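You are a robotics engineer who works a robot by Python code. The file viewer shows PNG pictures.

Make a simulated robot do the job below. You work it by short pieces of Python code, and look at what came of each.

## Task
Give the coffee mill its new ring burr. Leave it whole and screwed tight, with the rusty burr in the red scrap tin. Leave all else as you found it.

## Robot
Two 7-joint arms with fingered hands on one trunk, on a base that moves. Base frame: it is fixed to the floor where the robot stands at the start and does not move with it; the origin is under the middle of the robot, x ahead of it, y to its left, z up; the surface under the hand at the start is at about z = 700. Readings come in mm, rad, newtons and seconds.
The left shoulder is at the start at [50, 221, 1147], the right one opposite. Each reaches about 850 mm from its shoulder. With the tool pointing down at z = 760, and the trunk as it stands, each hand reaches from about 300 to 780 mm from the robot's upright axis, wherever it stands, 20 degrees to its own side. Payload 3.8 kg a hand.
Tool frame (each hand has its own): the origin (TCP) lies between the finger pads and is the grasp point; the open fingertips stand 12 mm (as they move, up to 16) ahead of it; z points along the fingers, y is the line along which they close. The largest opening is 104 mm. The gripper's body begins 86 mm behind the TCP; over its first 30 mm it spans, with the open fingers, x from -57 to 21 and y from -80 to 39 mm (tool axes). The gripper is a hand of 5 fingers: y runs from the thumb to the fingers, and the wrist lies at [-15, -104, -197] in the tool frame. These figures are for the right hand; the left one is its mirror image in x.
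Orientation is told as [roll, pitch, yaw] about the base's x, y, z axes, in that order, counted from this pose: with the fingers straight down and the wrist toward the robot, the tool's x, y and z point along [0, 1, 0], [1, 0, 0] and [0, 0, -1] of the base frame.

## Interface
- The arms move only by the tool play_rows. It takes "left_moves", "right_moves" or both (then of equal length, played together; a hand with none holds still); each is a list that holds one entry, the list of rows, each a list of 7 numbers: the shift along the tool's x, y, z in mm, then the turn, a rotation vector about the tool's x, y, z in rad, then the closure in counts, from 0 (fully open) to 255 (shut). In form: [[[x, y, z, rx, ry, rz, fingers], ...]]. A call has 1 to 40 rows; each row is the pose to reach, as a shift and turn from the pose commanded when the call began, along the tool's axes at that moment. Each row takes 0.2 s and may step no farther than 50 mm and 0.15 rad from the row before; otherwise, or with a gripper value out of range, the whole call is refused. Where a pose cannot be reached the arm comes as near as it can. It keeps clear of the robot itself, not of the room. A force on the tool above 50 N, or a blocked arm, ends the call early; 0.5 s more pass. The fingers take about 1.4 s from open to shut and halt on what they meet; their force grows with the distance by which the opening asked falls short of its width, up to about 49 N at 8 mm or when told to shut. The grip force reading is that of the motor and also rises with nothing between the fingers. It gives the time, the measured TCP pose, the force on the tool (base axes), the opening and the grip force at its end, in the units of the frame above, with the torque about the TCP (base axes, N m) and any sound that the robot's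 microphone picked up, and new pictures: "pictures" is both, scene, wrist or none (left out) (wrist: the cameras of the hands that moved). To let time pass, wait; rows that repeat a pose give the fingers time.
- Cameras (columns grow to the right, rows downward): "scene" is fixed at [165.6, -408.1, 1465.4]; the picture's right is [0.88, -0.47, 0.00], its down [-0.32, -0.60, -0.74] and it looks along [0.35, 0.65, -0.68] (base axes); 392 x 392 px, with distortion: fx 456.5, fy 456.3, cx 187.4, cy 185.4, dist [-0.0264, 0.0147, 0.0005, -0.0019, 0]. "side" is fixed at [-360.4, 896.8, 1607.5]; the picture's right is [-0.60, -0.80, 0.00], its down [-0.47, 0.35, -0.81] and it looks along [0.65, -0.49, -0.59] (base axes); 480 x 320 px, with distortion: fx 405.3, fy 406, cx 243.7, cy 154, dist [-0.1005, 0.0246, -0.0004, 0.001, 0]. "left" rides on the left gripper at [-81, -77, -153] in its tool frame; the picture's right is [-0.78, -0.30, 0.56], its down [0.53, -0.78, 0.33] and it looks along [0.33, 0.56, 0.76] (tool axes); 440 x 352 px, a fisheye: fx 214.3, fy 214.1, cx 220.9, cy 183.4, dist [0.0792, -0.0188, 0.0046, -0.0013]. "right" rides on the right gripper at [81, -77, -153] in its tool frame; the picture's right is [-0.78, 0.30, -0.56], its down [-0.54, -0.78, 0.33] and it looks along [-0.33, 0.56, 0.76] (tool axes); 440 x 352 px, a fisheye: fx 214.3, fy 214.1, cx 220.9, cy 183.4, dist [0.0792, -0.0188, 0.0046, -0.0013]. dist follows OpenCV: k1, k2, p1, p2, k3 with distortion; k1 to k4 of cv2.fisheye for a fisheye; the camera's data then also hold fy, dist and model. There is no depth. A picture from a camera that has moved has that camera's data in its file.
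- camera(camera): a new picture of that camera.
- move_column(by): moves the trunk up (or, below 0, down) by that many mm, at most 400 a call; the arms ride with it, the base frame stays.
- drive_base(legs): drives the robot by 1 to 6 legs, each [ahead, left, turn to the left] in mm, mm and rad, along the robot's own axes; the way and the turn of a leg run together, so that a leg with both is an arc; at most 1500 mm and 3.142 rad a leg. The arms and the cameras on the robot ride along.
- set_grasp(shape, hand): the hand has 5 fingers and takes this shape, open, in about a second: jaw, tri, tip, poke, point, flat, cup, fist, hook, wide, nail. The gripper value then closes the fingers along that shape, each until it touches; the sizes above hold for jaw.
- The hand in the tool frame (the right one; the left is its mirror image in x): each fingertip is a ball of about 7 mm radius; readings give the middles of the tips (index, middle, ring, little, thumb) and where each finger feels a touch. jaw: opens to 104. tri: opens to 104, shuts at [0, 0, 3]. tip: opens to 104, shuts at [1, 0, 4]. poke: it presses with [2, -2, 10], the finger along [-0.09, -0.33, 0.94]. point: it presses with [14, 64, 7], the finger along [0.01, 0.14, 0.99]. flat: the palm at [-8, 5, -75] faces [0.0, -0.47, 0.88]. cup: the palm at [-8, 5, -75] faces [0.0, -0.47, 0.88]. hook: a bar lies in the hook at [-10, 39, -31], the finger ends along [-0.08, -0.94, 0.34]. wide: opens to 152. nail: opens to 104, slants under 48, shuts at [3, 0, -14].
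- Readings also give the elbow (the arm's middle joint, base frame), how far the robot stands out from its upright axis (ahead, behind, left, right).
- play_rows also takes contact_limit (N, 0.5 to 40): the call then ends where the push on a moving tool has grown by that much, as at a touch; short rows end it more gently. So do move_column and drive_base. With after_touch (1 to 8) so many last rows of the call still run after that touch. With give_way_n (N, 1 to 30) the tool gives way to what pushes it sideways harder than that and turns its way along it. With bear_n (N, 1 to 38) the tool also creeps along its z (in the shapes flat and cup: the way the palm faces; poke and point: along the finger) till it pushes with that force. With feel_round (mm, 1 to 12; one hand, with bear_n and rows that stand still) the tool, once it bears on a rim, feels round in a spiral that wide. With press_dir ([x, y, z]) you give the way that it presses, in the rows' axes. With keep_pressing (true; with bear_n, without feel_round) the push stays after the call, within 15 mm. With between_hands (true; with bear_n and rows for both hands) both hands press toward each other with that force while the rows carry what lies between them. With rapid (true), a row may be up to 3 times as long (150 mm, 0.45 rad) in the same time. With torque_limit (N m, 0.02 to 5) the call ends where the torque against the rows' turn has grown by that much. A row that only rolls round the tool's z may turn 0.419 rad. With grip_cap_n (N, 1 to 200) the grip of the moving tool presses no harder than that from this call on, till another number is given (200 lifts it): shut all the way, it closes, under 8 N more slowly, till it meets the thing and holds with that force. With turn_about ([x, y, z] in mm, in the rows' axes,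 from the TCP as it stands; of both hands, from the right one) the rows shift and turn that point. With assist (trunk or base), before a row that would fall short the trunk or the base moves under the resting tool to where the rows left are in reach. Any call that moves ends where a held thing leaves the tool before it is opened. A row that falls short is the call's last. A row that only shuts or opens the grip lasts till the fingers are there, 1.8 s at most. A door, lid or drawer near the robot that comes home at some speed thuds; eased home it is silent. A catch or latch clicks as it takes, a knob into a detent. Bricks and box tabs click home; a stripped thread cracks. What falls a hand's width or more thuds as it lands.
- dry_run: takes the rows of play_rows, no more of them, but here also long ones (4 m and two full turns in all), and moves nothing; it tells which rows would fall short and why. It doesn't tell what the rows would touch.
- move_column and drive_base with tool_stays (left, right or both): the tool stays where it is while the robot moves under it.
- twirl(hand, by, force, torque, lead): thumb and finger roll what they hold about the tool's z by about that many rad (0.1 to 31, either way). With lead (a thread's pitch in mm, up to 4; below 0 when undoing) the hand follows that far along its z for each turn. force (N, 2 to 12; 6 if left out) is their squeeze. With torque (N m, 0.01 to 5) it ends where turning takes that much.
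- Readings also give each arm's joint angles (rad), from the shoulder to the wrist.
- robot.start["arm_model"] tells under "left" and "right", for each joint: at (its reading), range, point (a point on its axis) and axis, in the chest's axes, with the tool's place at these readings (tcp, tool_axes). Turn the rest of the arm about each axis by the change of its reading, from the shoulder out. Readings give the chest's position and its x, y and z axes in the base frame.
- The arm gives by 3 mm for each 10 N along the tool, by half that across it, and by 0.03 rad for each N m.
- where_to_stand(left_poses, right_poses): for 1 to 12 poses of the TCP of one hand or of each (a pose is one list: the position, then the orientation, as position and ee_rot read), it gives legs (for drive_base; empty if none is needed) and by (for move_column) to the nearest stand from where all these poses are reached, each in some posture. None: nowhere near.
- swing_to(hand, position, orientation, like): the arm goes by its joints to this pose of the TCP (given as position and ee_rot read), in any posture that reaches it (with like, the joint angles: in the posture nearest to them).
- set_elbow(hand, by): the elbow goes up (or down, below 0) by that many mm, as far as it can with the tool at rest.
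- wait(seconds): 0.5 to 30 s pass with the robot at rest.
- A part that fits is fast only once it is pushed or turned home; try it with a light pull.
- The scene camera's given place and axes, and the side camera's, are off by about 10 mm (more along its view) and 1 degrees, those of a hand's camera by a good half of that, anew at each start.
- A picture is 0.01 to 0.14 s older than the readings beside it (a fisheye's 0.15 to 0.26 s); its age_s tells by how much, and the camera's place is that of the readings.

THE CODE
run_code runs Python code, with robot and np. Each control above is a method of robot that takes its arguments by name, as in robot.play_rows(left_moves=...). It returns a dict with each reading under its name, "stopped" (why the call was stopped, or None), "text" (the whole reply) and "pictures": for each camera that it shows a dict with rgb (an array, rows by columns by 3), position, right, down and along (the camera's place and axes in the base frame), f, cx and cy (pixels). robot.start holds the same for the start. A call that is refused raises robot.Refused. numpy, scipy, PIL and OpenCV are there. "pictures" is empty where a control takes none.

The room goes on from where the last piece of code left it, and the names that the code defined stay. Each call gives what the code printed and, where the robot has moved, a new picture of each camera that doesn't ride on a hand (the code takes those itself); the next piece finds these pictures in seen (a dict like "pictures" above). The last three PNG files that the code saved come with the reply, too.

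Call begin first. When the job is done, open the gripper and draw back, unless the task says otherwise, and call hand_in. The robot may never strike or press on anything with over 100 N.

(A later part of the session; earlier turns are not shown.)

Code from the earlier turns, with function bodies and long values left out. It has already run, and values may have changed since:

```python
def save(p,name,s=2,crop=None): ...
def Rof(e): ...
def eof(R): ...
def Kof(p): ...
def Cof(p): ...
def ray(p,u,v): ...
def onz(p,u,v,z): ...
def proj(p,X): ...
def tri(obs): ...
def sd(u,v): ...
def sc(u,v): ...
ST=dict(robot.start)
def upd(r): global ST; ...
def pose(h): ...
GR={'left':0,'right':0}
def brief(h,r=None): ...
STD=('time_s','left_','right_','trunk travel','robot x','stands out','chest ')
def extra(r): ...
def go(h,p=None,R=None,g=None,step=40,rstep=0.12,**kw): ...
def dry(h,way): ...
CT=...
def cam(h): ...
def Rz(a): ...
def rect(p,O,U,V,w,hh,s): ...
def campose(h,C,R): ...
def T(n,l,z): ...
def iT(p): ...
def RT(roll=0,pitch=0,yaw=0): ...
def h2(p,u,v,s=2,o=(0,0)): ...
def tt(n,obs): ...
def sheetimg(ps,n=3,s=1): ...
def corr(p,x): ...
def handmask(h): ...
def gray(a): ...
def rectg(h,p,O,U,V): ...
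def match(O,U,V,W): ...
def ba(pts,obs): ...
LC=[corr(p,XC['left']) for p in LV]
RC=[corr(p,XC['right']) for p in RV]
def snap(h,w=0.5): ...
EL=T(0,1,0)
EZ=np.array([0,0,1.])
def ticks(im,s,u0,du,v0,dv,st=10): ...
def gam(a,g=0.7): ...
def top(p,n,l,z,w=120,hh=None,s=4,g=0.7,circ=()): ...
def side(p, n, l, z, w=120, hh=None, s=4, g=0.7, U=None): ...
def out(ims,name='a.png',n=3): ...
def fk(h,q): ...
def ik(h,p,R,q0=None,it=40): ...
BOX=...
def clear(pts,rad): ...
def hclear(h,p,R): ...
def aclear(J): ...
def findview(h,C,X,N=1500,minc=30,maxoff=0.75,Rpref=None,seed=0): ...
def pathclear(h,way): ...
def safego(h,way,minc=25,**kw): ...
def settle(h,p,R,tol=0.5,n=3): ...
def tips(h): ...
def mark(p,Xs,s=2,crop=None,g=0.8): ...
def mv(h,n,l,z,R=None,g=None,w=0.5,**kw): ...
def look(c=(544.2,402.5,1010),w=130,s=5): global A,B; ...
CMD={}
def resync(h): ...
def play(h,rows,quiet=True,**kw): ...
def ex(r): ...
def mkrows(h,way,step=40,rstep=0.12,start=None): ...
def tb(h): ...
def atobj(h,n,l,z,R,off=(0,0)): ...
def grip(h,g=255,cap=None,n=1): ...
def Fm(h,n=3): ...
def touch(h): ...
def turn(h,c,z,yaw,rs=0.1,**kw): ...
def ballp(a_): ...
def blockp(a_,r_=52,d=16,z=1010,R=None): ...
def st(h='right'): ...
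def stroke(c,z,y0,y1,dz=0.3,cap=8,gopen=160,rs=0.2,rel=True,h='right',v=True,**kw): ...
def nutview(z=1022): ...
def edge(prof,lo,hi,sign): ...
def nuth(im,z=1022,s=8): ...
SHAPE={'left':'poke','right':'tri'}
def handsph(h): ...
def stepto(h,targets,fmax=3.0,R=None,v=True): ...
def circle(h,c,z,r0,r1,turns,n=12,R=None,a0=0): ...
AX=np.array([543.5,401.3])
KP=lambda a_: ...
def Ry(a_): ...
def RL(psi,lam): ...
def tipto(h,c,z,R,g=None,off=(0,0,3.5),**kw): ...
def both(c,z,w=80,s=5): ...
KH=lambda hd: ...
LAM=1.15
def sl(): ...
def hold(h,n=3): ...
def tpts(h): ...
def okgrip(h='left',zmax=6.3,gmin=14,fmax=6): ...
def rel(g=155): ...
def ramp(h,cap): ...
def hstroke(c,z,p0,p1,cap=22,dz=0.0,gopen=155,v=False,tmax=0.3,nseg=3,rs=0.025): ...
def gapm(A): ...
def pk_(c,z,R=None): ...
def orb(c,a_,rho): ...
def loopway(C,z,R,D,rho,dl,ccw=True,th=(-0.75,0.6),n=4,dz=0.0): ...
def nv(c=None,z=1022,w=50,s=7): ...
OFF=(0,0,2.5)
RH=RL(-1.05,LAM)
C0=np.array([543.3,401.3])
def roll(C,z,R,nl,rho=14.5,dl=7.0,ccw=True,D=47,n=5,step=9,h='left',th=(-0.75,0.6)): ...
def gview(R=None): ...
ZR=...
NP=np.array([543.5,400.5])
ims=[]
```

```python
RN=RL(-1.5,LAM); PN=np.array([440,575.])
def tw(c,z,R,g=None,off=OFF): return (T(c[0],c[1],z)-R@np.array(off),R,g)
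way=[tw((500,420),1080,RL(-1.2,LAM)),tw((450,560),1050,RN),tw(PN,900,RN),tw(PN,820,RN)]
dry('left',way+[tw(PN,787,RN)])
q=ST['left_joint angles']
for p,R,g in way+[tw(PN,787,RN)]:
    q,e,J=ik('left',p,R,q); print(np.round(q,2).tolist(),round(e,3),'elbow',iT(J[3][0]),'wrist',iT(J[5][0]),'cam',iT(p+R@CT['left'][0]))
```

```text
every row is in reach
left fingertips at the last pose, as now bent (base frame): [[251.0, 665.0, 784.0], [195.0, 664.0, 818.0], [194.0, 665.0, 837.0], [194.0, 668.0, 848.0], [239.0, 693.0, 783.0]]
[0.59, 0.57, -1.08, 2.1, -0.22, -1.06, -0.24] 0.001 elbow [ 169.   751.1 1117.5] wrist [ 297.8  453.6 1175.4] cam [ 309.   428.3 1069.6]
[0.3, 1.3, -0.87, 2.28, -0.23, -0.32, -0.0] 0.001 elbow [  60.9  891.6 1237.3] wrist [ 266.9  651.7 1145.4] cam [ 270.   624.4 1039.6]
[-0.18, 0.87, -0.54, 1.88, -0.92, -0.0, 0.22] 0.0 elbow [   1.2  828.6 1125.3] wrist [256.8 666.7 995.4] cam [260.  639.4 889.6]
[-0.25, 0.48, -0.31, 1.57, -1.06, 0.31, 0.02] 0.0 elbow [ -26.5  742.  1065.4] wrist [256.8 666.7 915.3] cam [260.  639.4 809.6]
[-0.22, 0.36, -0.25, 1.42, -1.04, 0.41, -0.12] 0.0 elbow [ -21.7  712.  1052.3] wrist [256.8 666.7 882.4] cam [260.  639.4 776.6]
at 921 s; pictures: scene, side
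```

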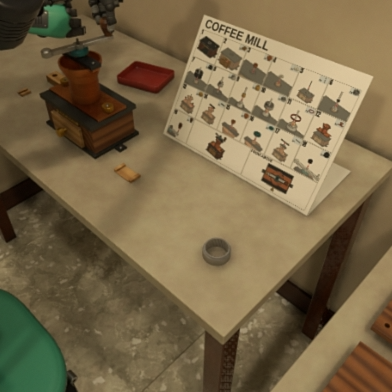

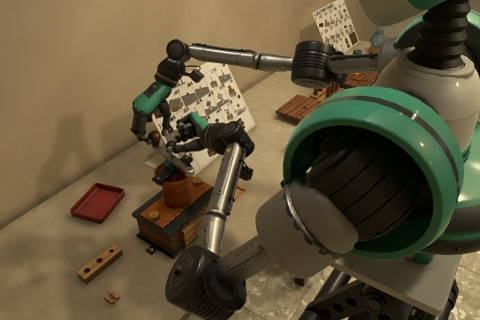

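```python
RN=RL(-0.85,LAM); PN=np.array([445,610.])
way=[tw((500,430),1085,RL(-1.0,LAM)),tw((460,590),1050,RN),tw(PN,900,RN),tw(PN,815,RN)]
q=ST['left_joint angles']
for p,R,g in way+[tw(PN,787,RN)]:
    q,e,J=ik('left',p,R,q); print(np.round(q,2).tolist(),round(e,3),'elbow',iT(J[3][0]))
dry('left',way+[tw(PN,787,RN)])
play('left',mkrows('left',way,step=30)); hold('left',2); sl()
out([side(snap('left',0),*PN,805,80,80,7)],n=1)
```

```text
[0.58, 0.45, -1.08, 2.06, -0.36, -1.28, -0.18] 0.0 elbow [ 174.4  719.3 1103.9]
[0.33, 0.93, -0.94, 2.29, -0.4, -1.18, 0.06] 0.0 elbow [  92.3  836.4 1149.6]
[0.16, 0.84, -1.03, 1.92, -0.82, -0.96, 0.41] 0.0 elbow [  60.7  816.8 1118.2]
[0.15, 0.68, -1.07, 1.59, -1.05, -0.86, 0.64] 0.001 elbow [  61.3  780.7 1088.8]
[0.16, 0.62, -1.09, 1.46, -1.13, -0.84, 0.73] 0.0 elbow [  64.6  765.6 1079.8]
every row is in reach
left fingertips at the last pose, as now bent (base frame): [[253.0, 708.0, 784.0], [210.0, 672.0, 818.0], [208.0, 673.0, 837.0], [206.0, 675.0, 848.0], [227.0, 722.0, 783.0]]
925.5 d [ 1.2 -0.3 -0.4] z 815.6 psi -0.86 F [ 0.1 -0.8  0.5] Mz -0.01 gap 16.6 gf 14.9  [[-1.2, 13.9, 4.2], [-1.0, -9.9, 3.5]] | RF [-0.3  1.3  0.4]
at 926 s; pictures: scene, side, a.png
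```

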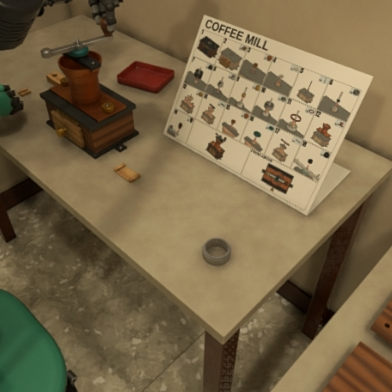

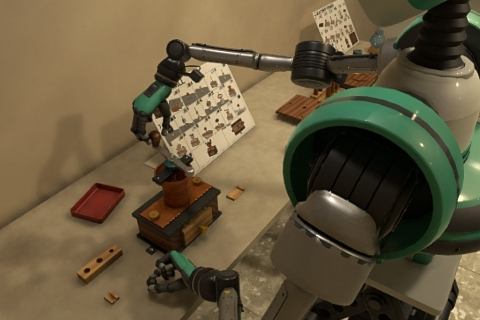

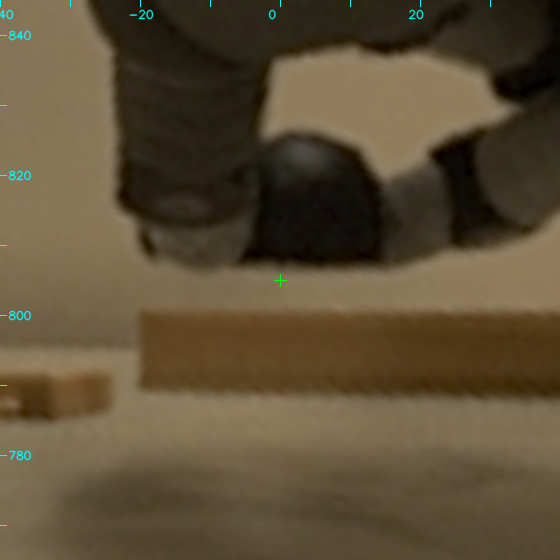

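```python
def down_to(h,zlim,f=1.5,step=1.0,v=False,n=2):
    # step down until the upward force has grown by f
    F0=hold(h,3)[h+'_ft_force'][2]
    while CMD[h][0][2]>zlim:
        p,R=CMD[h]; rows=mkrows(h,[(p-EZ*step,R,None)]); r=play(h,rows+rows[-1:]*n); F=iT(r[h+'_ft_force'])
        if v: print(round(CMD[h][0][2],1),F)
        if F[2]-F0>f or np.linalg.norm(F[:2])>6 or r.get('stopped'): print('touch at cmd z',round(CMD[h][0][2],1),'meas',round(pose(h)[0][2],1),F,'F0',F0); return True
    print('no touch',round(CMD[h][0][2],1),'F0',F0); return False
tipto('left',PN,790,RN,off=OFF); down_to('left',785,1.5)
play('left',[[0,0,0,0,0,0,150]]); hold('left',2); i1=side(snap('left',0),*PN,795,60,60,8); CAPPOSE=CMD['left']; sl()
p,R=CMD['left']; play('left',mkrows('left',[(p+EZ*6,R,None),(p+EZ*50-R[:,2]*20,R,None)]))
A=snap('left'); out([i1,side(A,*PN,795,60,60,8)],n=2)
```

```text
touch at cmd z 788.0 meas 788.4 [ 1.4 -0.2  2.6] F0 -0.4
931.5 d [-0.1 -0.9  0.7] z 788.7 psi -0.86 F [-1.1  0.   3.6] Mz -0.03 gap 30.3 gf 1.0  [[-4.2, 24.1, 10.3], [-4.4, -24.1, 7.5]] | RF [-0.1 -0.2 -0.2]
at 933 s; pictures: scene, side, a.png
```

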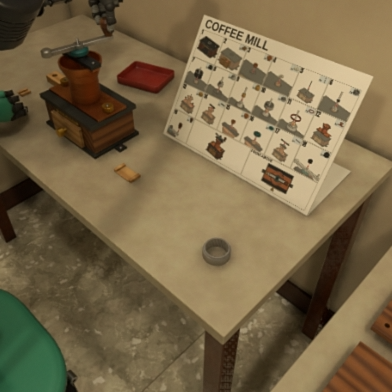

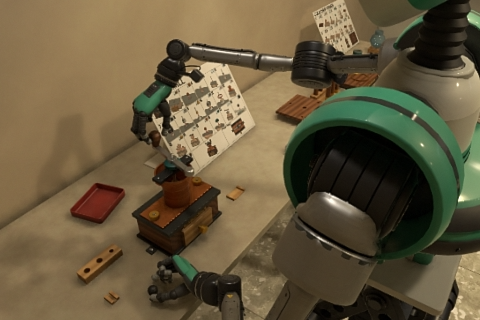

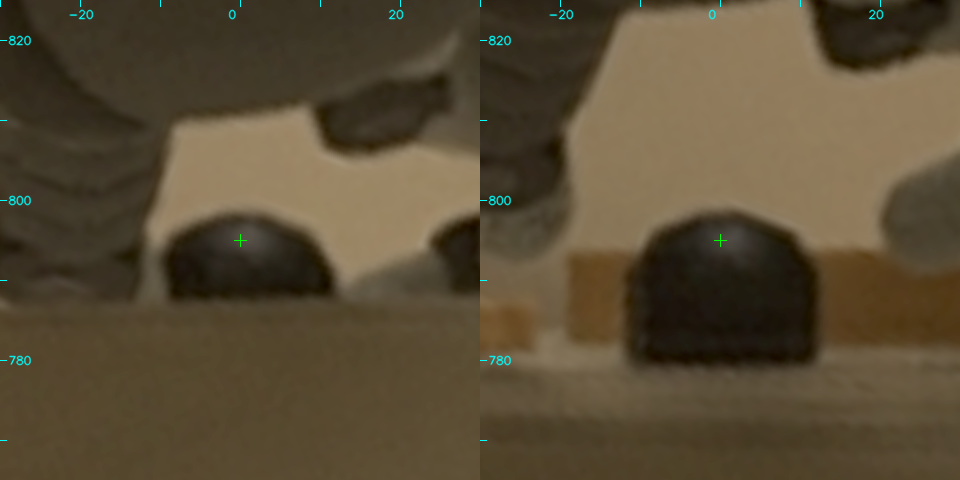

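```python
tb('left'); print(iT(CMD['left'][0]),GR, iT(A['position']))
p,R=CMD['left']; r=play('left',mkrows('left',[(T(440,610,900),R,None)]),quiet=False)
```

```text
left T [442.1 606.4 801. ] d [-0.4  0.2 -0.4] e [1.143, -0.006, -0.855] F [-0.1 -0.4 -0.3] M [-0.05, 0.01, -0.02] gap 41.3 gf 0.1 stop None
[442.5 606.2 801.4] {'left': 150, 'right': 170} [258.2 553.8 785. ]
left T [437.2 606.9 899. ] d [-2.8 -3.1 -1. ] e [1.141, -0.006, -0.856] F [ 0.1 -0.3 -0.1] M [-0.03, 0.0, 0.0] gap 41.3 gf 0.0 stop None
at 934 s; pictures: scene, side
```

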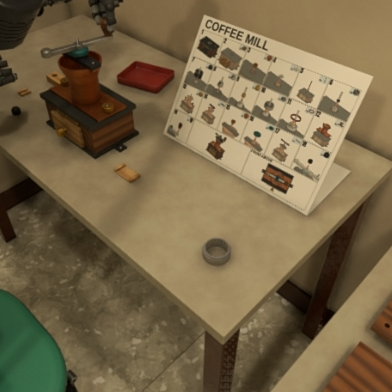

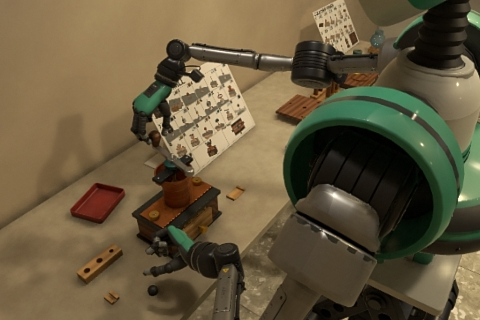

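```python
_play=play
def play(h,rows,quiet=True,**kw):
    r=_play(h,rows,quiet,**kw)
    if quiet:
        for ln in r['text'].split('\n'):
            if not ln.startswith(STD) and 'joints allow' not in ln and ln.strip(): print('   >>',ln[:170])
    return r
A0=snap('left'); 
safego('left',[(T(500,640,930),RT(0,-0.3,-0.2),150),(T(600,690,900),RT(0,-0.2,0.0),150)]); A1=snap('left')
print(iT(A0['position']),iT(A1['position']))
out([top(A1,618,633,799,140,70,5),top(LC[5],618,633,799,140,70,5),top(LC[0],502,206,785,140,70,5),top(RC[2],502,206,785,140,70,5)],n=2)
out([side(A0,618,633,790,140,50,6,U=-EL),side(LC[0],502,206,785,140,50,6,U=-EL),side(RC[4],502,206,785,140,50,6,U=-EL)],'b.png',n=1)
save(A1,'l.png')
```

```text
clear hand 30 base arm 193 crank ikerr 0.0
[254.4 555.3 884. ] [ 486.2  606.1 1032.4]
at 939 s; pictures: scene, side, a.png, b.png, l.png
```

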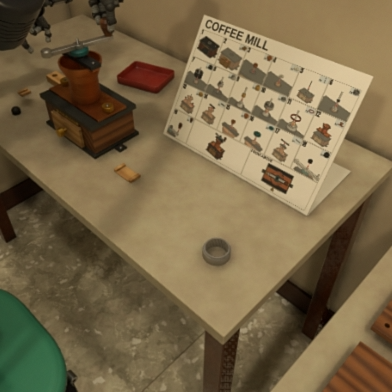

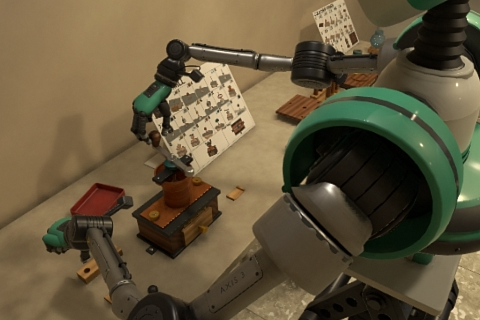

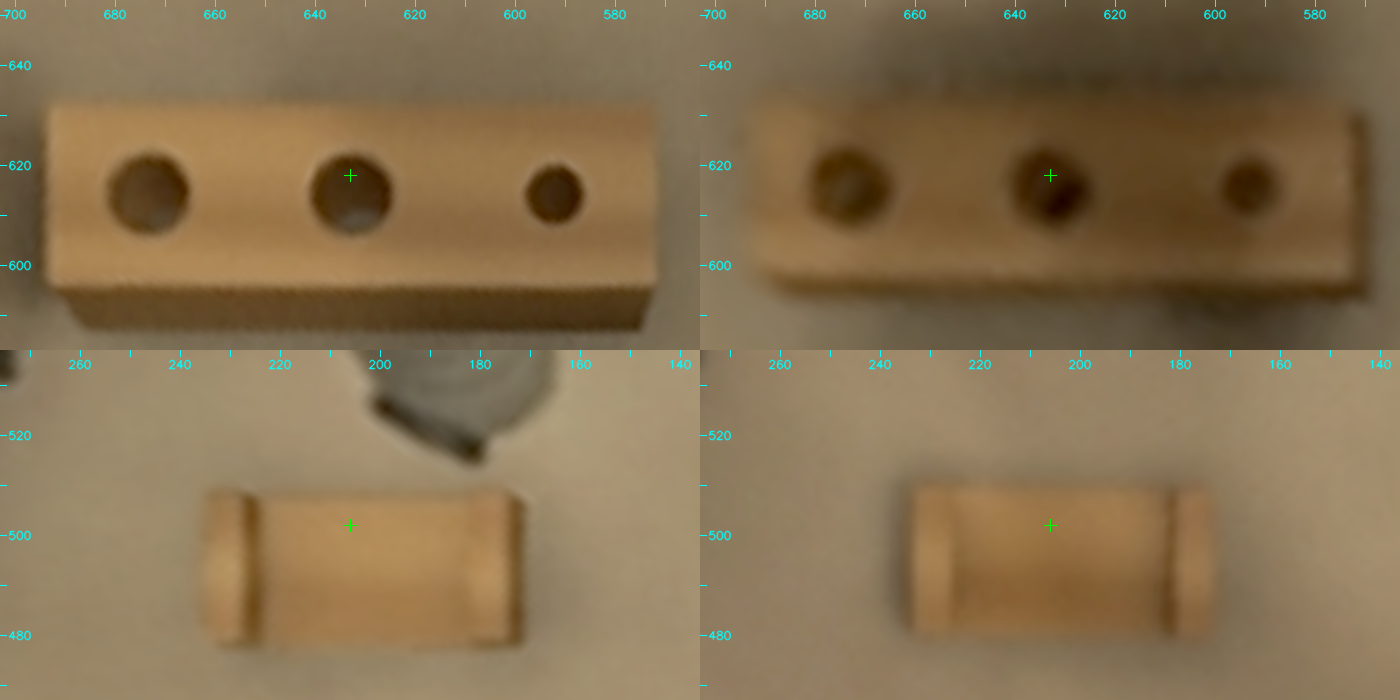

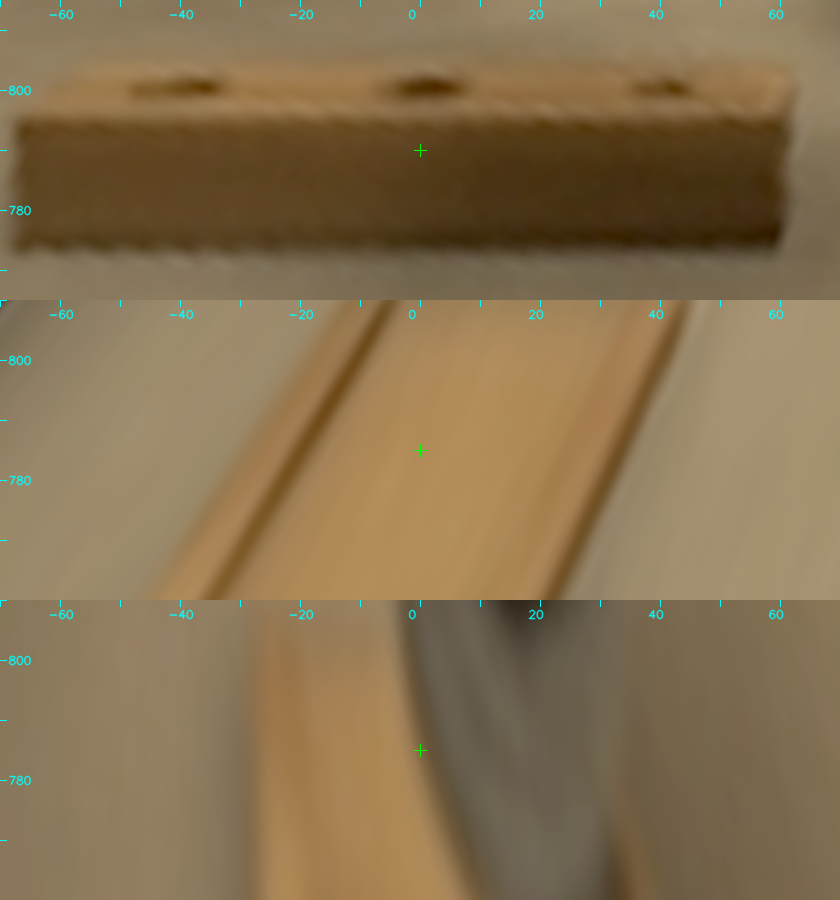

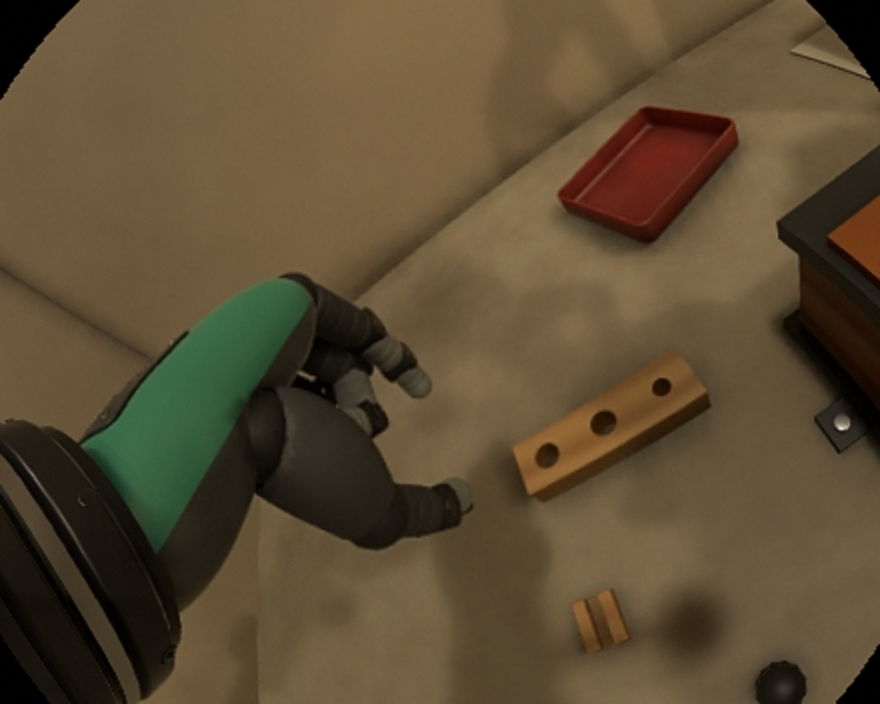

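```python
st('right')
play('right',mkrows('right',[(T(*KH(a_),1047.5),RT(0,0,a_+1.55),None) for a_ in np.linspace(-0.35,-1.61,12)],20,0.12)); st()
play('right',[[0,0,0,0,0,0,140]]); mv('right',*KH(-1.57),1095,RT(),140); mv('right',*AX,1075,RT(),150)
VS=(T(540,580,1000),RT(0.1,-0.85,-0.12))
BOX['crank']=([526,305,985],[562,488,1065]); BOX.pop('nut')
safego('left',[(T(540,640,1000),RT(0.05,-0.6,-0.1),150),(*VS,150)])
A=snap('left');B=snap('right',0); print(iT(A['position']))
out([top(B,*AX,1016,200,200,3),side(A,*AX,1015,100,100,6)],n=2)
```

```text
938.6 T [ 616.4  382.4 1046.1] d [ 0.9 -1.  -1.4] yaw 1.3 F [-0.1  0.7  0.3] Mz -0.02 gap 36.4 gf 0.0 
      touch None tips [[8.8, 24.1, 4.8], [-9.5, 24.3, 4.4], [0.3, -25.4, 2.9]] 
941.4 T [ 540.8  323.3 1046.3] d [ 0.3 -1.5 -1.2] yaw -0.06 F [0.4 0.1 0. ] Mz 0.0 gap 36.5 gf 0.1 
      touch  [[7.2, 18.2, 4.3], -, -, -, -] tips [[8.6, 24.6, 3.9], [-9.5, 24.3, 4.4], [0.3, -25.4, 2.9]] 
right T [ 543.2  322.3 1093.6] d [-0.3 -2.5 -1.4] e [0.004, -0.002, -0.004] F [-0.3 -0.4  0.4] M [0.0, -0.01, -0.02] gap 47.1 gf 0.2 stop None
right T [ 544.6  401.4 1073.2] d [ 1.1  0.1 -1.8] e [0.002, 0.0, -0.004] F [-0.8 -0.4 -0.1] M [-0.01, 0.0, 0.0] gap 44.0 gf 0.0 stop None
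clear hand 71 crank arm 175 crank ikerr 0.001
[ 366.8  497.5 1032.4]
at 947 s; pictures: scene, side, a.png
```

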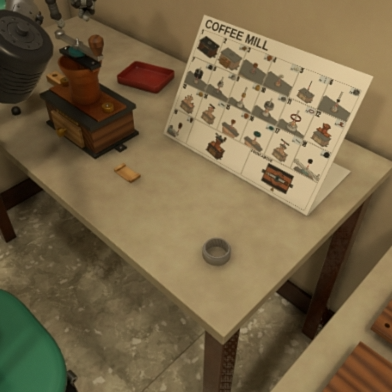

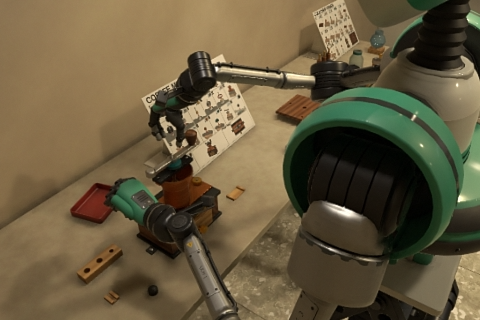

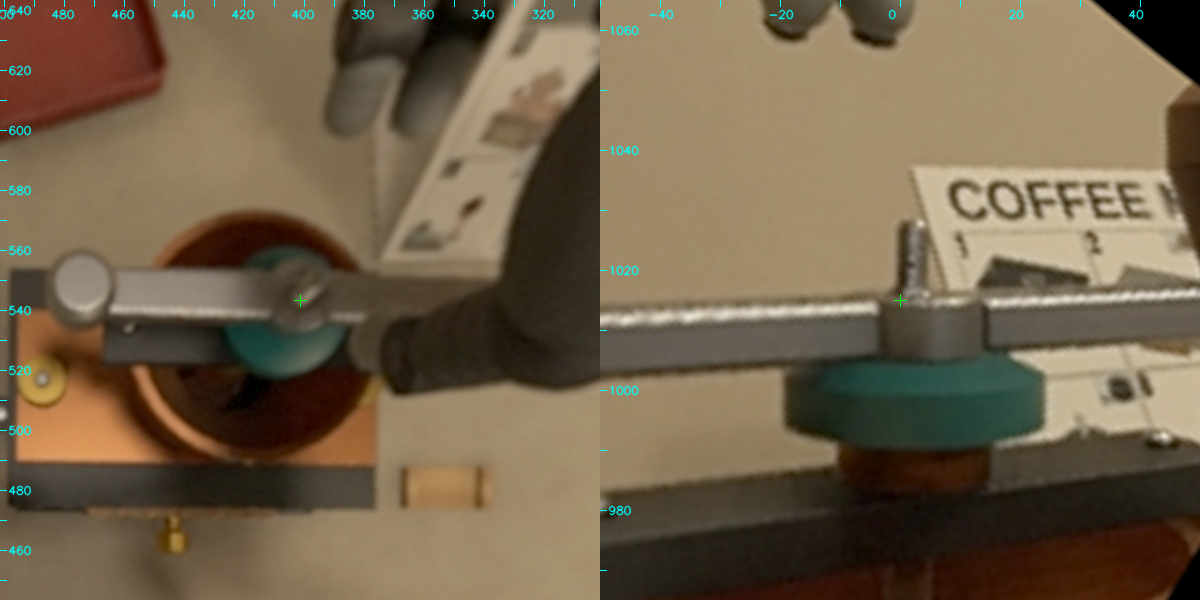

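```python
CMD['right']=(CMD['right'][0]+T(0.3,-1,-1.4),CMD['right'][1])
HB=np.array([545.3,400.8]); RC_=RT(0,0,-0.015)
mv('right',*HB,1040,RC_,165); mv('right',*HB,1016.3,RC_,165,contact_limit=3)
play('right',[[0,0,0,0,0,0,255]],grip_cap_n=6); st()
play('right',[[0,0,0,0,0,0,255]]*3,grip_cap_n=11); st()
stepto('right',[(*HB,1020.5)],5); st()
def lr(c=None,z=1015,w=100,s=6,zt=None):
    c=AX if c is None else c; A=snap('left',0);B=snap('right',0); return [top(B,*c,zt or z,w,w,s),side(A,*c,z,w,w,s)]
out(lr(),n=2)
```

```text
right T [ 544.5  400.6 1039.3] d [-0.8 -0.2 -0.7] e [0.0, -0.001, -0.019] F [-0.  -1.1 -0.2] M [0.0, 0.01, 0.0] gap 37.8 gf 0.0 stop None
right T [ 544.1  402.9 1016.3] d [-1.2  2.1  0. ] e [0.0, -0.001, -0.017] F [-0.4  0.1  0.3] M [0.0, 0.01, 0.0] gap 37.8 gf 0.0 stop None
951.8 T [ 545.1  401.4 1017.8] d [-0.2  0.6  1.5] yaw -0.02 F [0.9 0.  4.5] Mz 0.02 gap 15.7 gf 0.1 
      touch  [-, [-10.9, 8.0, 11.3], -, -, -] tips [[9.5, 12.1, 4.0], [-8.0, 10.6, 3.2], [0.3, -21.4, 3.6]] 
953.0 T [ 548.2  396.6 1026.2] d [ 2.9 -4.2  9.9] yaw -0.03 F [ 0.5 -9.6 20. ] Mz 0.02 gap 4.9 gf 10.9 
      touch None tips [[8.8, 3.9, 3.1], [-8.5, 1.9, 2.5], [0.5, -3.8, -0.9]] 
[ 545.3  400.8 1020.5] meas [ 545.8  397.5 1027.7] F [ 0.3 -7.5 15.1] gap 0.1  [[8.1, 0.8, 5.8], -, -, -, [6.2, -3.8, 1.0]] 
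HALT
954.5 T [ 545.8  397.5 1027.7] d [ 0.5 -3.3  7.2] yaw -0.02 F [ 0.3 -7.5 15.1] Mz -0.03 gap 0.1 gf 0.0 
      touch  [[8.1, 0.8, 5.8], -, -, -, [6.2, -3.8, 1.0]] tips [[10.9, 7.3, 4.6], [-8.9, 5.1, 5.0], [2.5, -3.8, 2.0]]
at 955 s; pictures: scene, side, a.png
```

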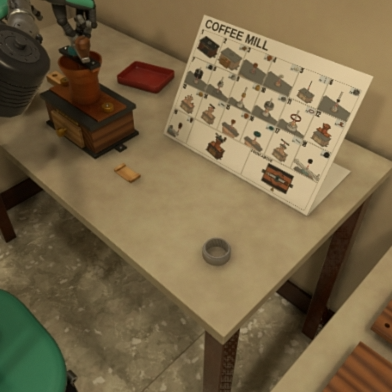

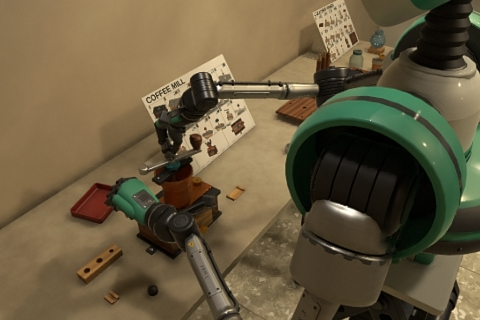

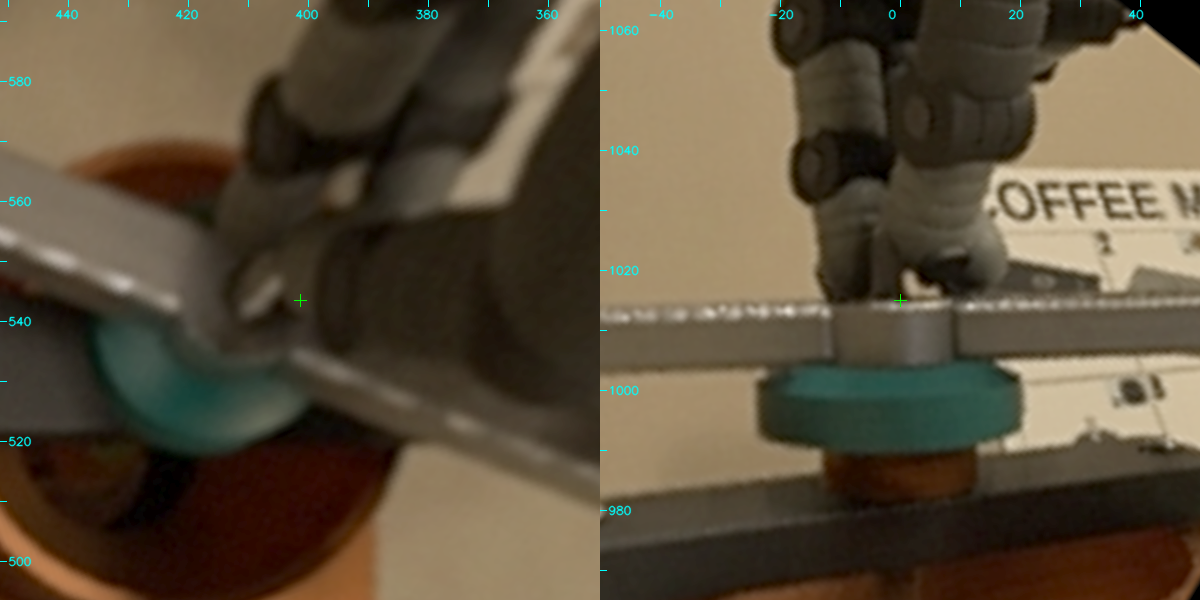

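```python
go('right',T(546,398,1029),None,255); play('right',[[0,0,0,0,0,0,150]]); st(); resync('right')
mv('right',545,398,1100,RT(),150)
A=snap('left',0);B=snap('right',0)
out([top(B,*AX,1016,200,200,3),side(A,*AX,1015,100,100,6)],n=2)
play('right',mkrows('right',[(T(520,200,1120),RT(0,0,0.2),150)]))
go('left',T(530,560,1110),RT(0,-0.2,-0.1),0); upd(robot.set_grasp(shape='tri',hand='left')); SHAPE['left']='tri'
r=upd(robot.move_column(by=-70)); resync('left'); resync('right'); tb('left'); tb('right'); print(ST['chest position'])
```

```text
956.5 T [ 547.3  398.2 1028.7] d [ 1.3  0.2 -0.3] yaw -0.02 F [-0.9 -1.3  0.4] Mz -0.01 gap 42.7 gf 0.1 
      touch None tips [[9.1, 28.1, 3.9], [-9.3, 28.2, 4.0], [0.0, -30.1, 4.1]] 
right T [ 544.   400.7 1099.8] d [-1.   2.7 -0.2] e [-0.003, 0.003, 0.003] F [-0.5 -0.3 -0.4] M [-0.03, -0.03, 0.01] gap 43.3 gf 0.1 stop None
left T [ 528.1  559.7 1040.5] d [0. 0. 0.] e [-0.002, -0.202, -0.098] F [ 1.   0.5 -0.1] M [-0.01, -0.03, -0.01] gap 103.5 gf 0.0 stop None
right T [ 520.8  198.5 1051.9] d [0. 0. 0.] e [-0.001, 0.002, 0.203] F [-0.6 -0.8 -0.6] M [-0.03, 0.0, -0.03] gap 43.3 gf 0.1 stop None
[-134.2, 371.9, 1254.7]
at 963 s; pictures: scene, side, a.png
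```

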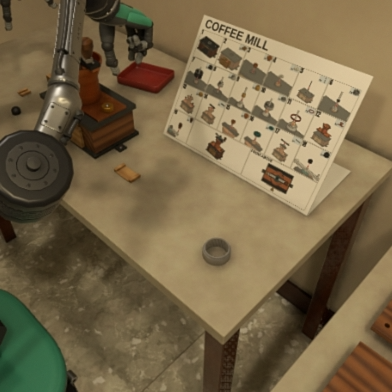

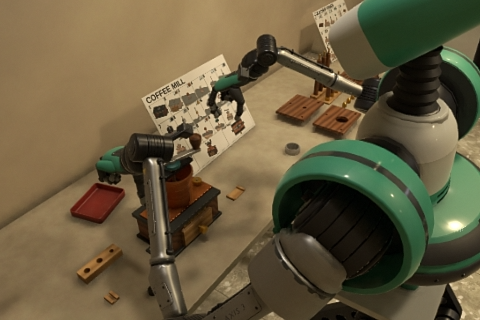

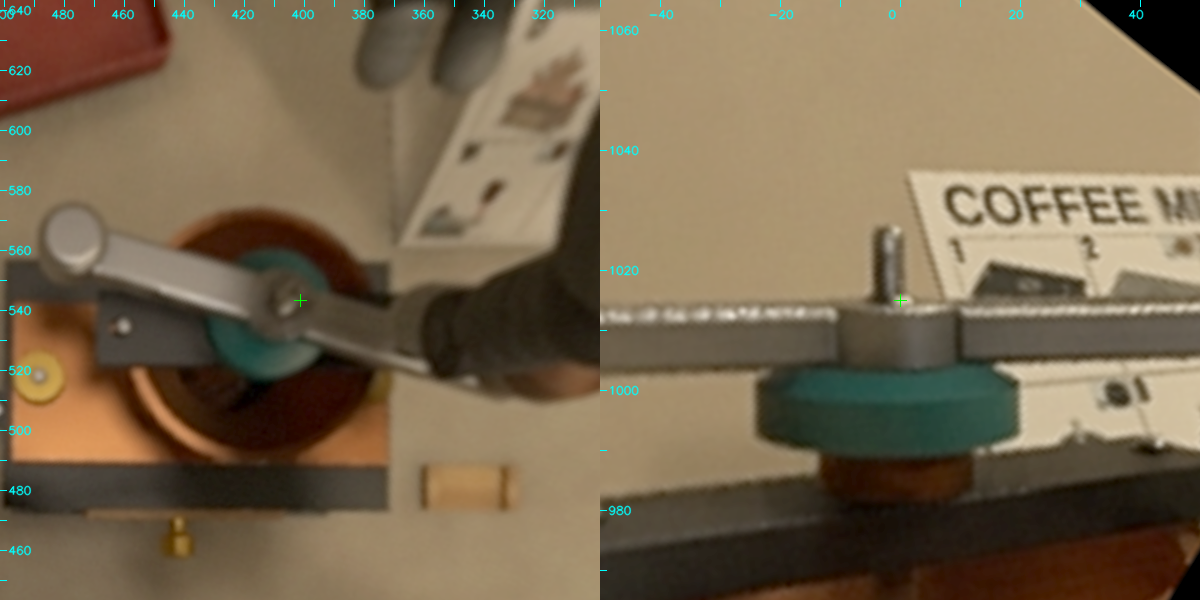

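```python
ac=-0.28; HB=np.array([542.8,404.5]); GP=lambda H,a_,r_=37: np.array(H)+r_*np.array([-np.sin(a_),np.cos(a_)])
play('left',mkrows('left',[(T(530,540,1075),RT(0,0,ac),160),(T(*GP(HB,ac),1050),RT(0,0,ac),160)])); hold('left',2); tb('left')
A=snap('left',0); out([top(A,545,420,1016,130,80,9)],n=1)
```

```text
left T [ 554.6  439.7 1050.3] d [ 1.5 -0.4  0.3] e [0.003, 0.0, -0.287] F [ 0.1  0.3 -0.6] M [-0.05, -0.02, 0.02] gap 39.4 gf 0.0 stop None
at 966 s; pictures: scene, side, a.png
```

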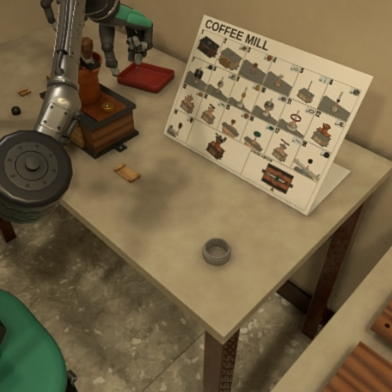

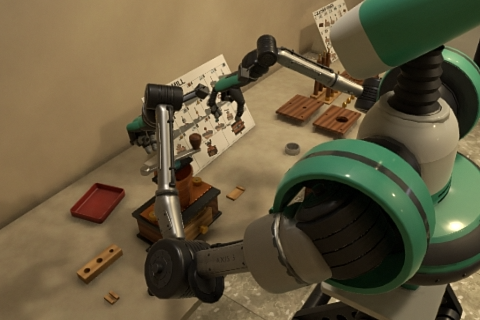

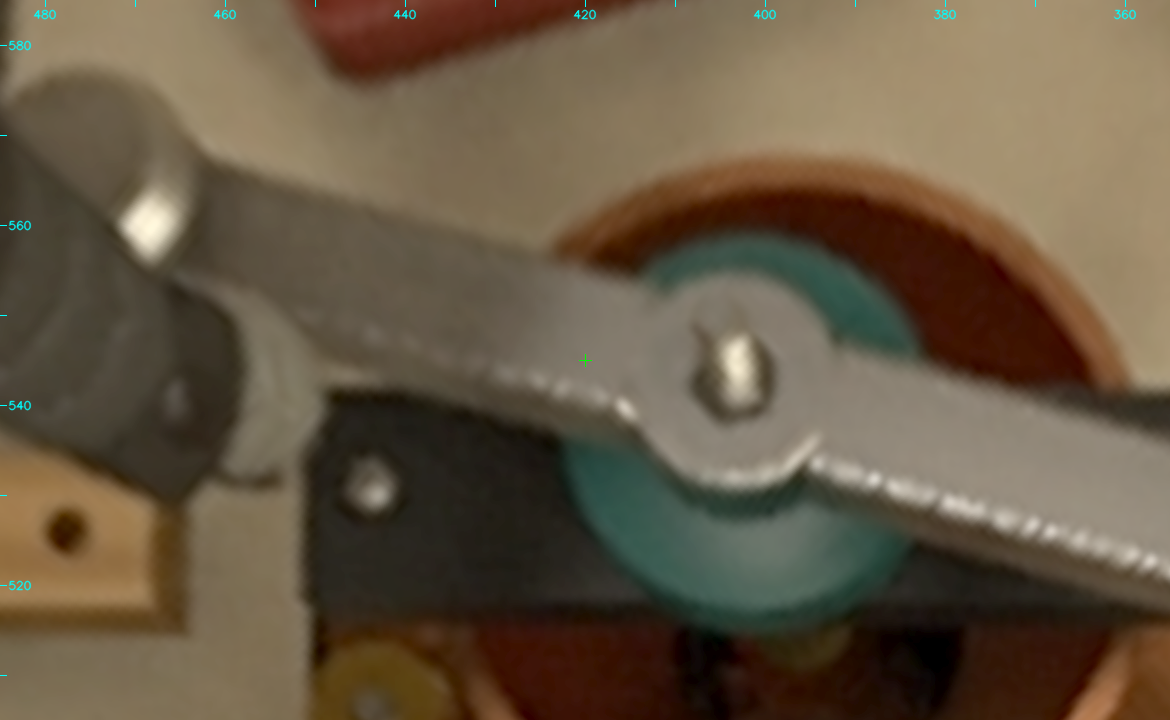

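```python
ac=-0.26; HB=np.array([543,403.5]); CMD['left']=(CMD['left'][0]+T(1,0,0),CMD['left'][1])
def ok3(h,gmin,fmax=4.5,need=(0,1,4)):
    t=tpts(h)
    return all(t[i] is not None for i in need) and max(t[i][2] for i in need)<8 and ST[h+'_finger_gap']>gmin and np.linalg.norm(ST[h+'_ft_force'])<fmax and not ST.get('stopped')
def squeeze(h,caps,gmin,need=(0,1,4),fmax=4.5):
    for i,c in enumerate(caps):
        play(h,[[0,0,0,0,0,0,255]]*(1 if i==0 else 3),grip_cap_n=c)
        if i==0 and not ok3(h,gmin,fmax,need) and np.linalg.norm(ST[h+'_ft_force'])<2.5 and ST[h+'_finger_gap']>gmin: hold(h,2)
        st(h)
        if not ok3(h,gmin,fmax,need): print('GRIP NOT OK'); return False
    return True
mv('left',*GP(HB,ac,39),1014.3,RT(0,0,ac),175,contact_limit=3)
ok=squeeze('left',(6,10,16),7)
if not ok: play('left',[[0,0,0,0,0,0,170]])
A=snap('left',0); out([top(A,545,420,1016,130,80,9)],n=1)
```

```text
left T [ 553.5  441.4 1014.1] d [ 0.5  0.2 -0.2] e [0.002, 0.001, -0.259] F [-0.4  0.   0. ] M [0.01, -0.02, -0.01] gap 31.5 gf 0.1 stop None
970.3 T [ 552.7  441.3 1014. ] d [-0.3  0.1 -0.3] yaw -0.26 F [-0.   0.3  0.7] Mz -0.04 gap 8.5 gf 6.1 
      touch  [[-7.6, 7.7, 2.7], [8.6, 7.0, 4.8], -, -, [0.8, -7.8, 3.0]] tips [[-8.1, 10.7, 3.1], [9.1, 12.1, 4.1], [-0.4, -11.1, 3.1]] 
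971.2 T [ 552.7  441.4 1013.9] d [-0.3  0.2 -0.4] yaw -0.26 F [0.8 0.6 0.8] Mz 0.01 gap 7.7 gf 10.6 
      touch  [[-8.3, 8.1, 2.5], [8.3, 6.7, 3.8], -, -, [-0.3, -8.5, 3.0]] tips [[-8.1, 10.7, 3.1], [8.9, 11.2, 4.0], [-0.8, -11.0, 3.4]] 
971.9 T [ 552.5  441.2 1013.9] d [-0.5 -0.  -0.4] yaw -0.26 F [-0.1 -0.8  1.2] Mz -0.04 gap 8.2 gf 15.7 
      touch  [[-7.5, 8.2, 3.4], [9.4, 7.1, 3.6], -, -, [-0.9, -8.1, 3.0]] tips [[-8.2, 10.2, 3.1], [10.2, 9.9, 4.5], [0.2, -9.9, 3.5]]
at 972 s; pictures: scene, side, a.png
```

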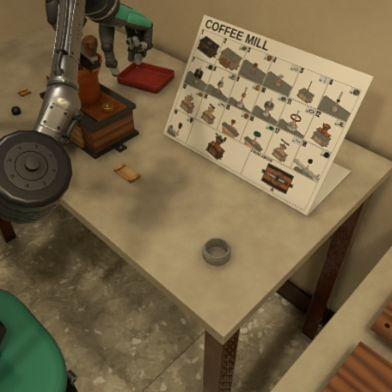

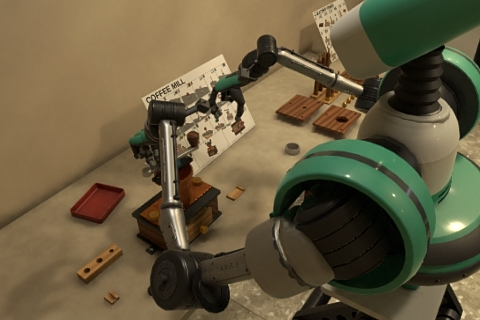

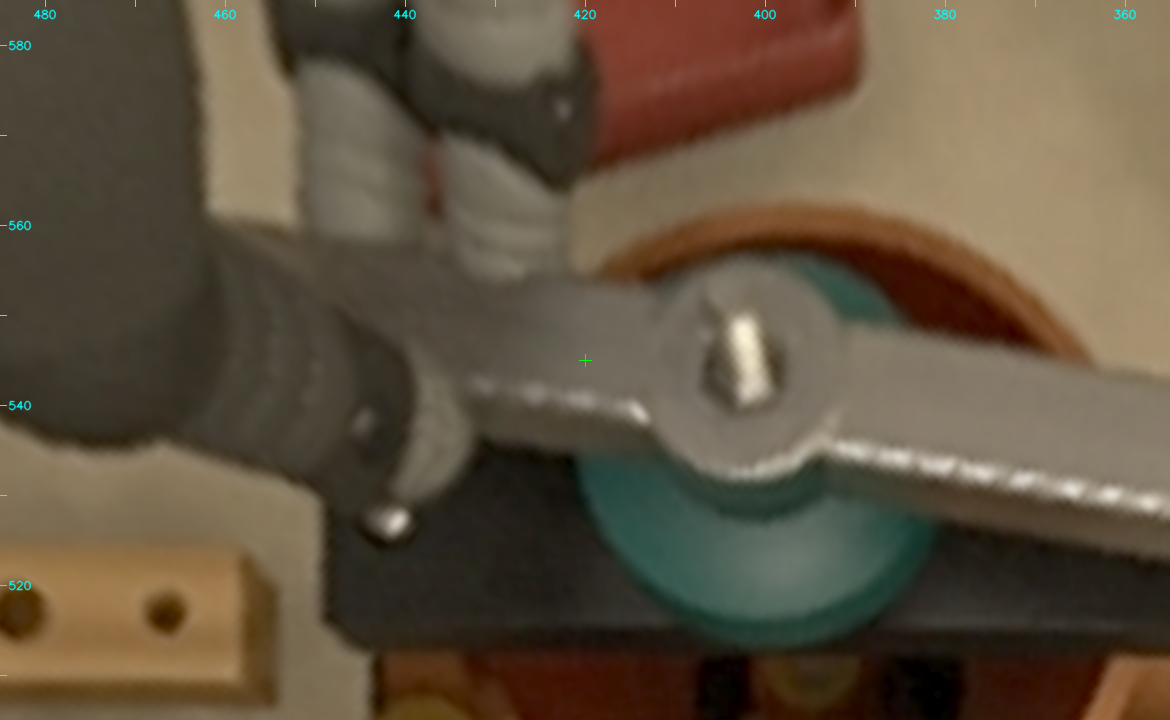

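```python
play('right',mkrows('right',[(T(600,230,1040),RT(0,0,0.0),150)]))
p=iT(CMD['left'][0]); ims=[]
for dz in (3,7,12,18,26):
    ok=stepto('left',[(p[0],p[1],p[2]+dz)],3.6); print('   M',iT(ST['left_moment']*np.array(100)))
    if dz in (7,18,26) or not ok: ims+= [side(snap('right',0),*AX,1020,120,120,3.5),top(snap('left',0),*AX,1016+dz,70,70,6)]
    if not ok: break
out(ims,n=2)
```

```text
>> stopped in row 4 (left hand): the held thing left the tool; the commanded pose is now the measured one
[ 553.   441.2 1017.3] meas [ 553.8  443.2 1018.9] F [-1.5 -0.5 -0.2] gap 3.0 None stopped in row 4 (left hand): the held thing left the tool; the commanded pose is now the measured one
HALT
   M [3.2 0.  0. ]
at 975 s; pictures: scene, side, a.png
```

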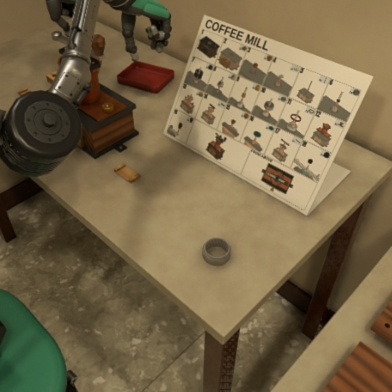

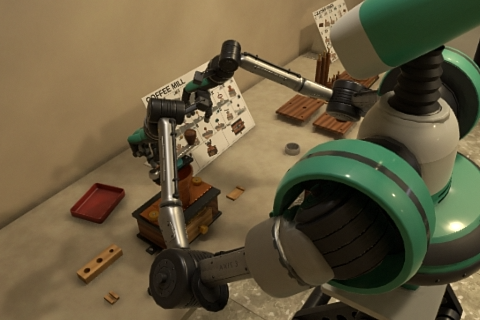

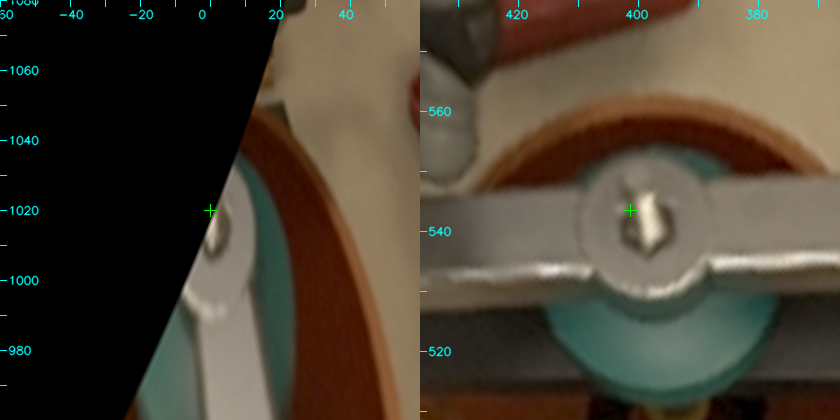

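```python
st('left'); print(ST['left_fingertips'])
play('right',mkrows('right',[(T(600,290,1080),RT(0,0,0.3),150)]))
A=snap('left',0);B=snap('right',0); st('left')
save(mark(A,tips('left')[[0,1,4]],4,(130,110,330,300)),'a.png',1); save(mark(B,tips('left')[[0,1,4]],2),'b.png',1)
```

```text
974.5 T [ 553.8  443.2 1018.9] d [0. 0. 0.] yaw -0.25 F [-1.5 -0.5 -0.2] Mz 0.0 gap 3.0 gf 15.6 
      touch None tips [[-8.1, 2.6, 1.6], [10.2, -1.4, -0.9], [-1.3, 9.6, -3.8]] stopped in row 4 (left hand): the held thing left the tool; the commanded pose is now the measured one
[[-8.1, 2.6, 1.6], [10.2, -1.4, -0.9], [25.0, -5.2, -65.5], [36.7, -6.0, -69.9], [-1.3, 9.6, -3.8]]
976.6 T [ 553.9  443.7 1019. ] d [0.2 0.5 0.1] yaw -0.25 F [ 0.3  0.3 -0.4] Mz -0.02 gap 0.1 gf 16.1 
      touch None tips [[-8.5, -0.1, 1.3], [9.2, -5.0, -0.9], [-0.7, 8.9, -1.8]]
at 977 s; pictures: scene, side, a.png, b.png
```

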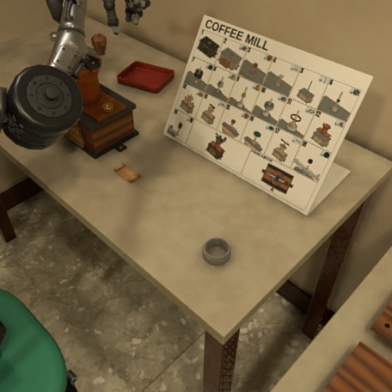

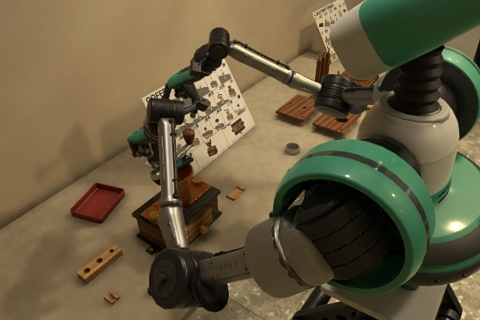

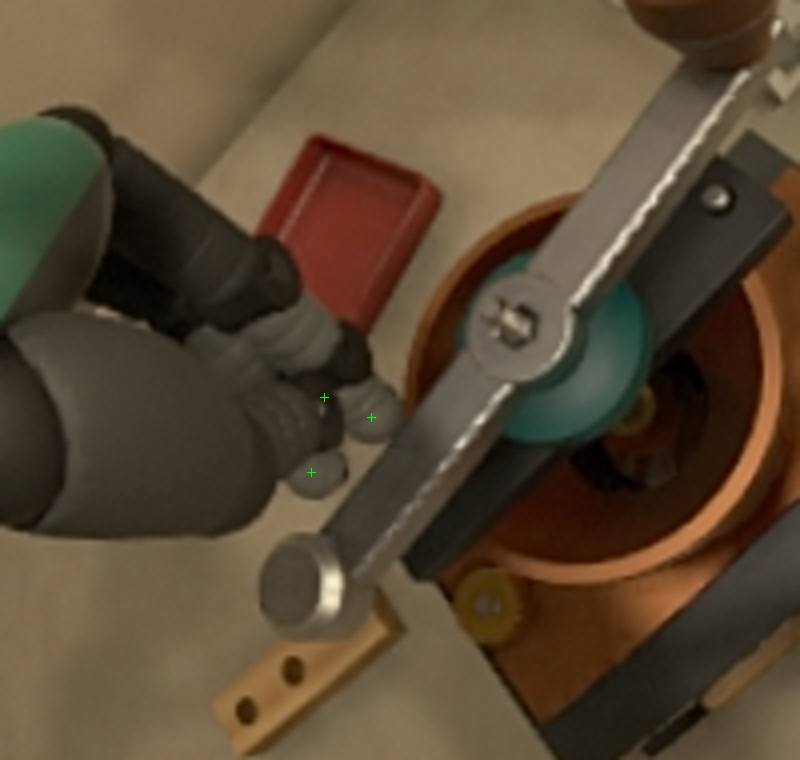

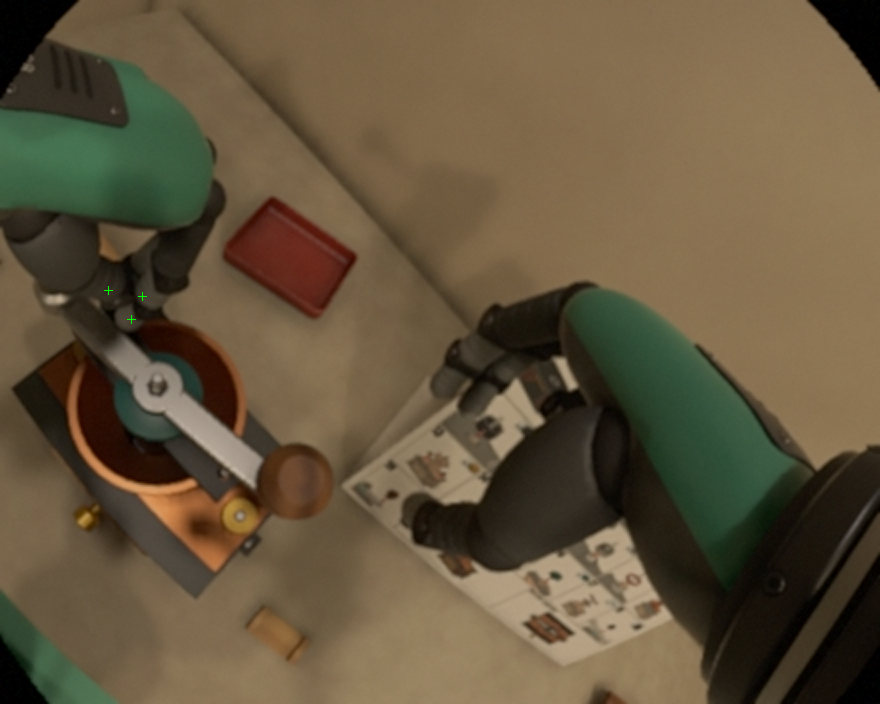

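```python
p=iT(CMD['left'][0]); go('left',T(p[0]+4,p[1],1045),None,255); play('left',[[0,0,0,0,0,0,100]])
go('left',T(500,560,1110),RT(0,-0.3,-0.3),0); upd(robot.set_grasp(shape='tip',hand='left')); SHAPE['left']='tip'
mv('right',*KH(-1.45),1100,RT(0,0,0.1),140); B=snap('right',0)
out([top(B,*AX,1016,220,140,4)],n=1)
```

```text
right T [ 552.4  327.7 1095. ] d [-0.3  2.3 -5. ] e [-0.005, -0.003, 0.099] F [0.  0.  0.4] M [0.02, -0.01, -0.03] gap 46.5 gf 0.1 stop None
at 985 s; pictures: scene, side, a.png
```

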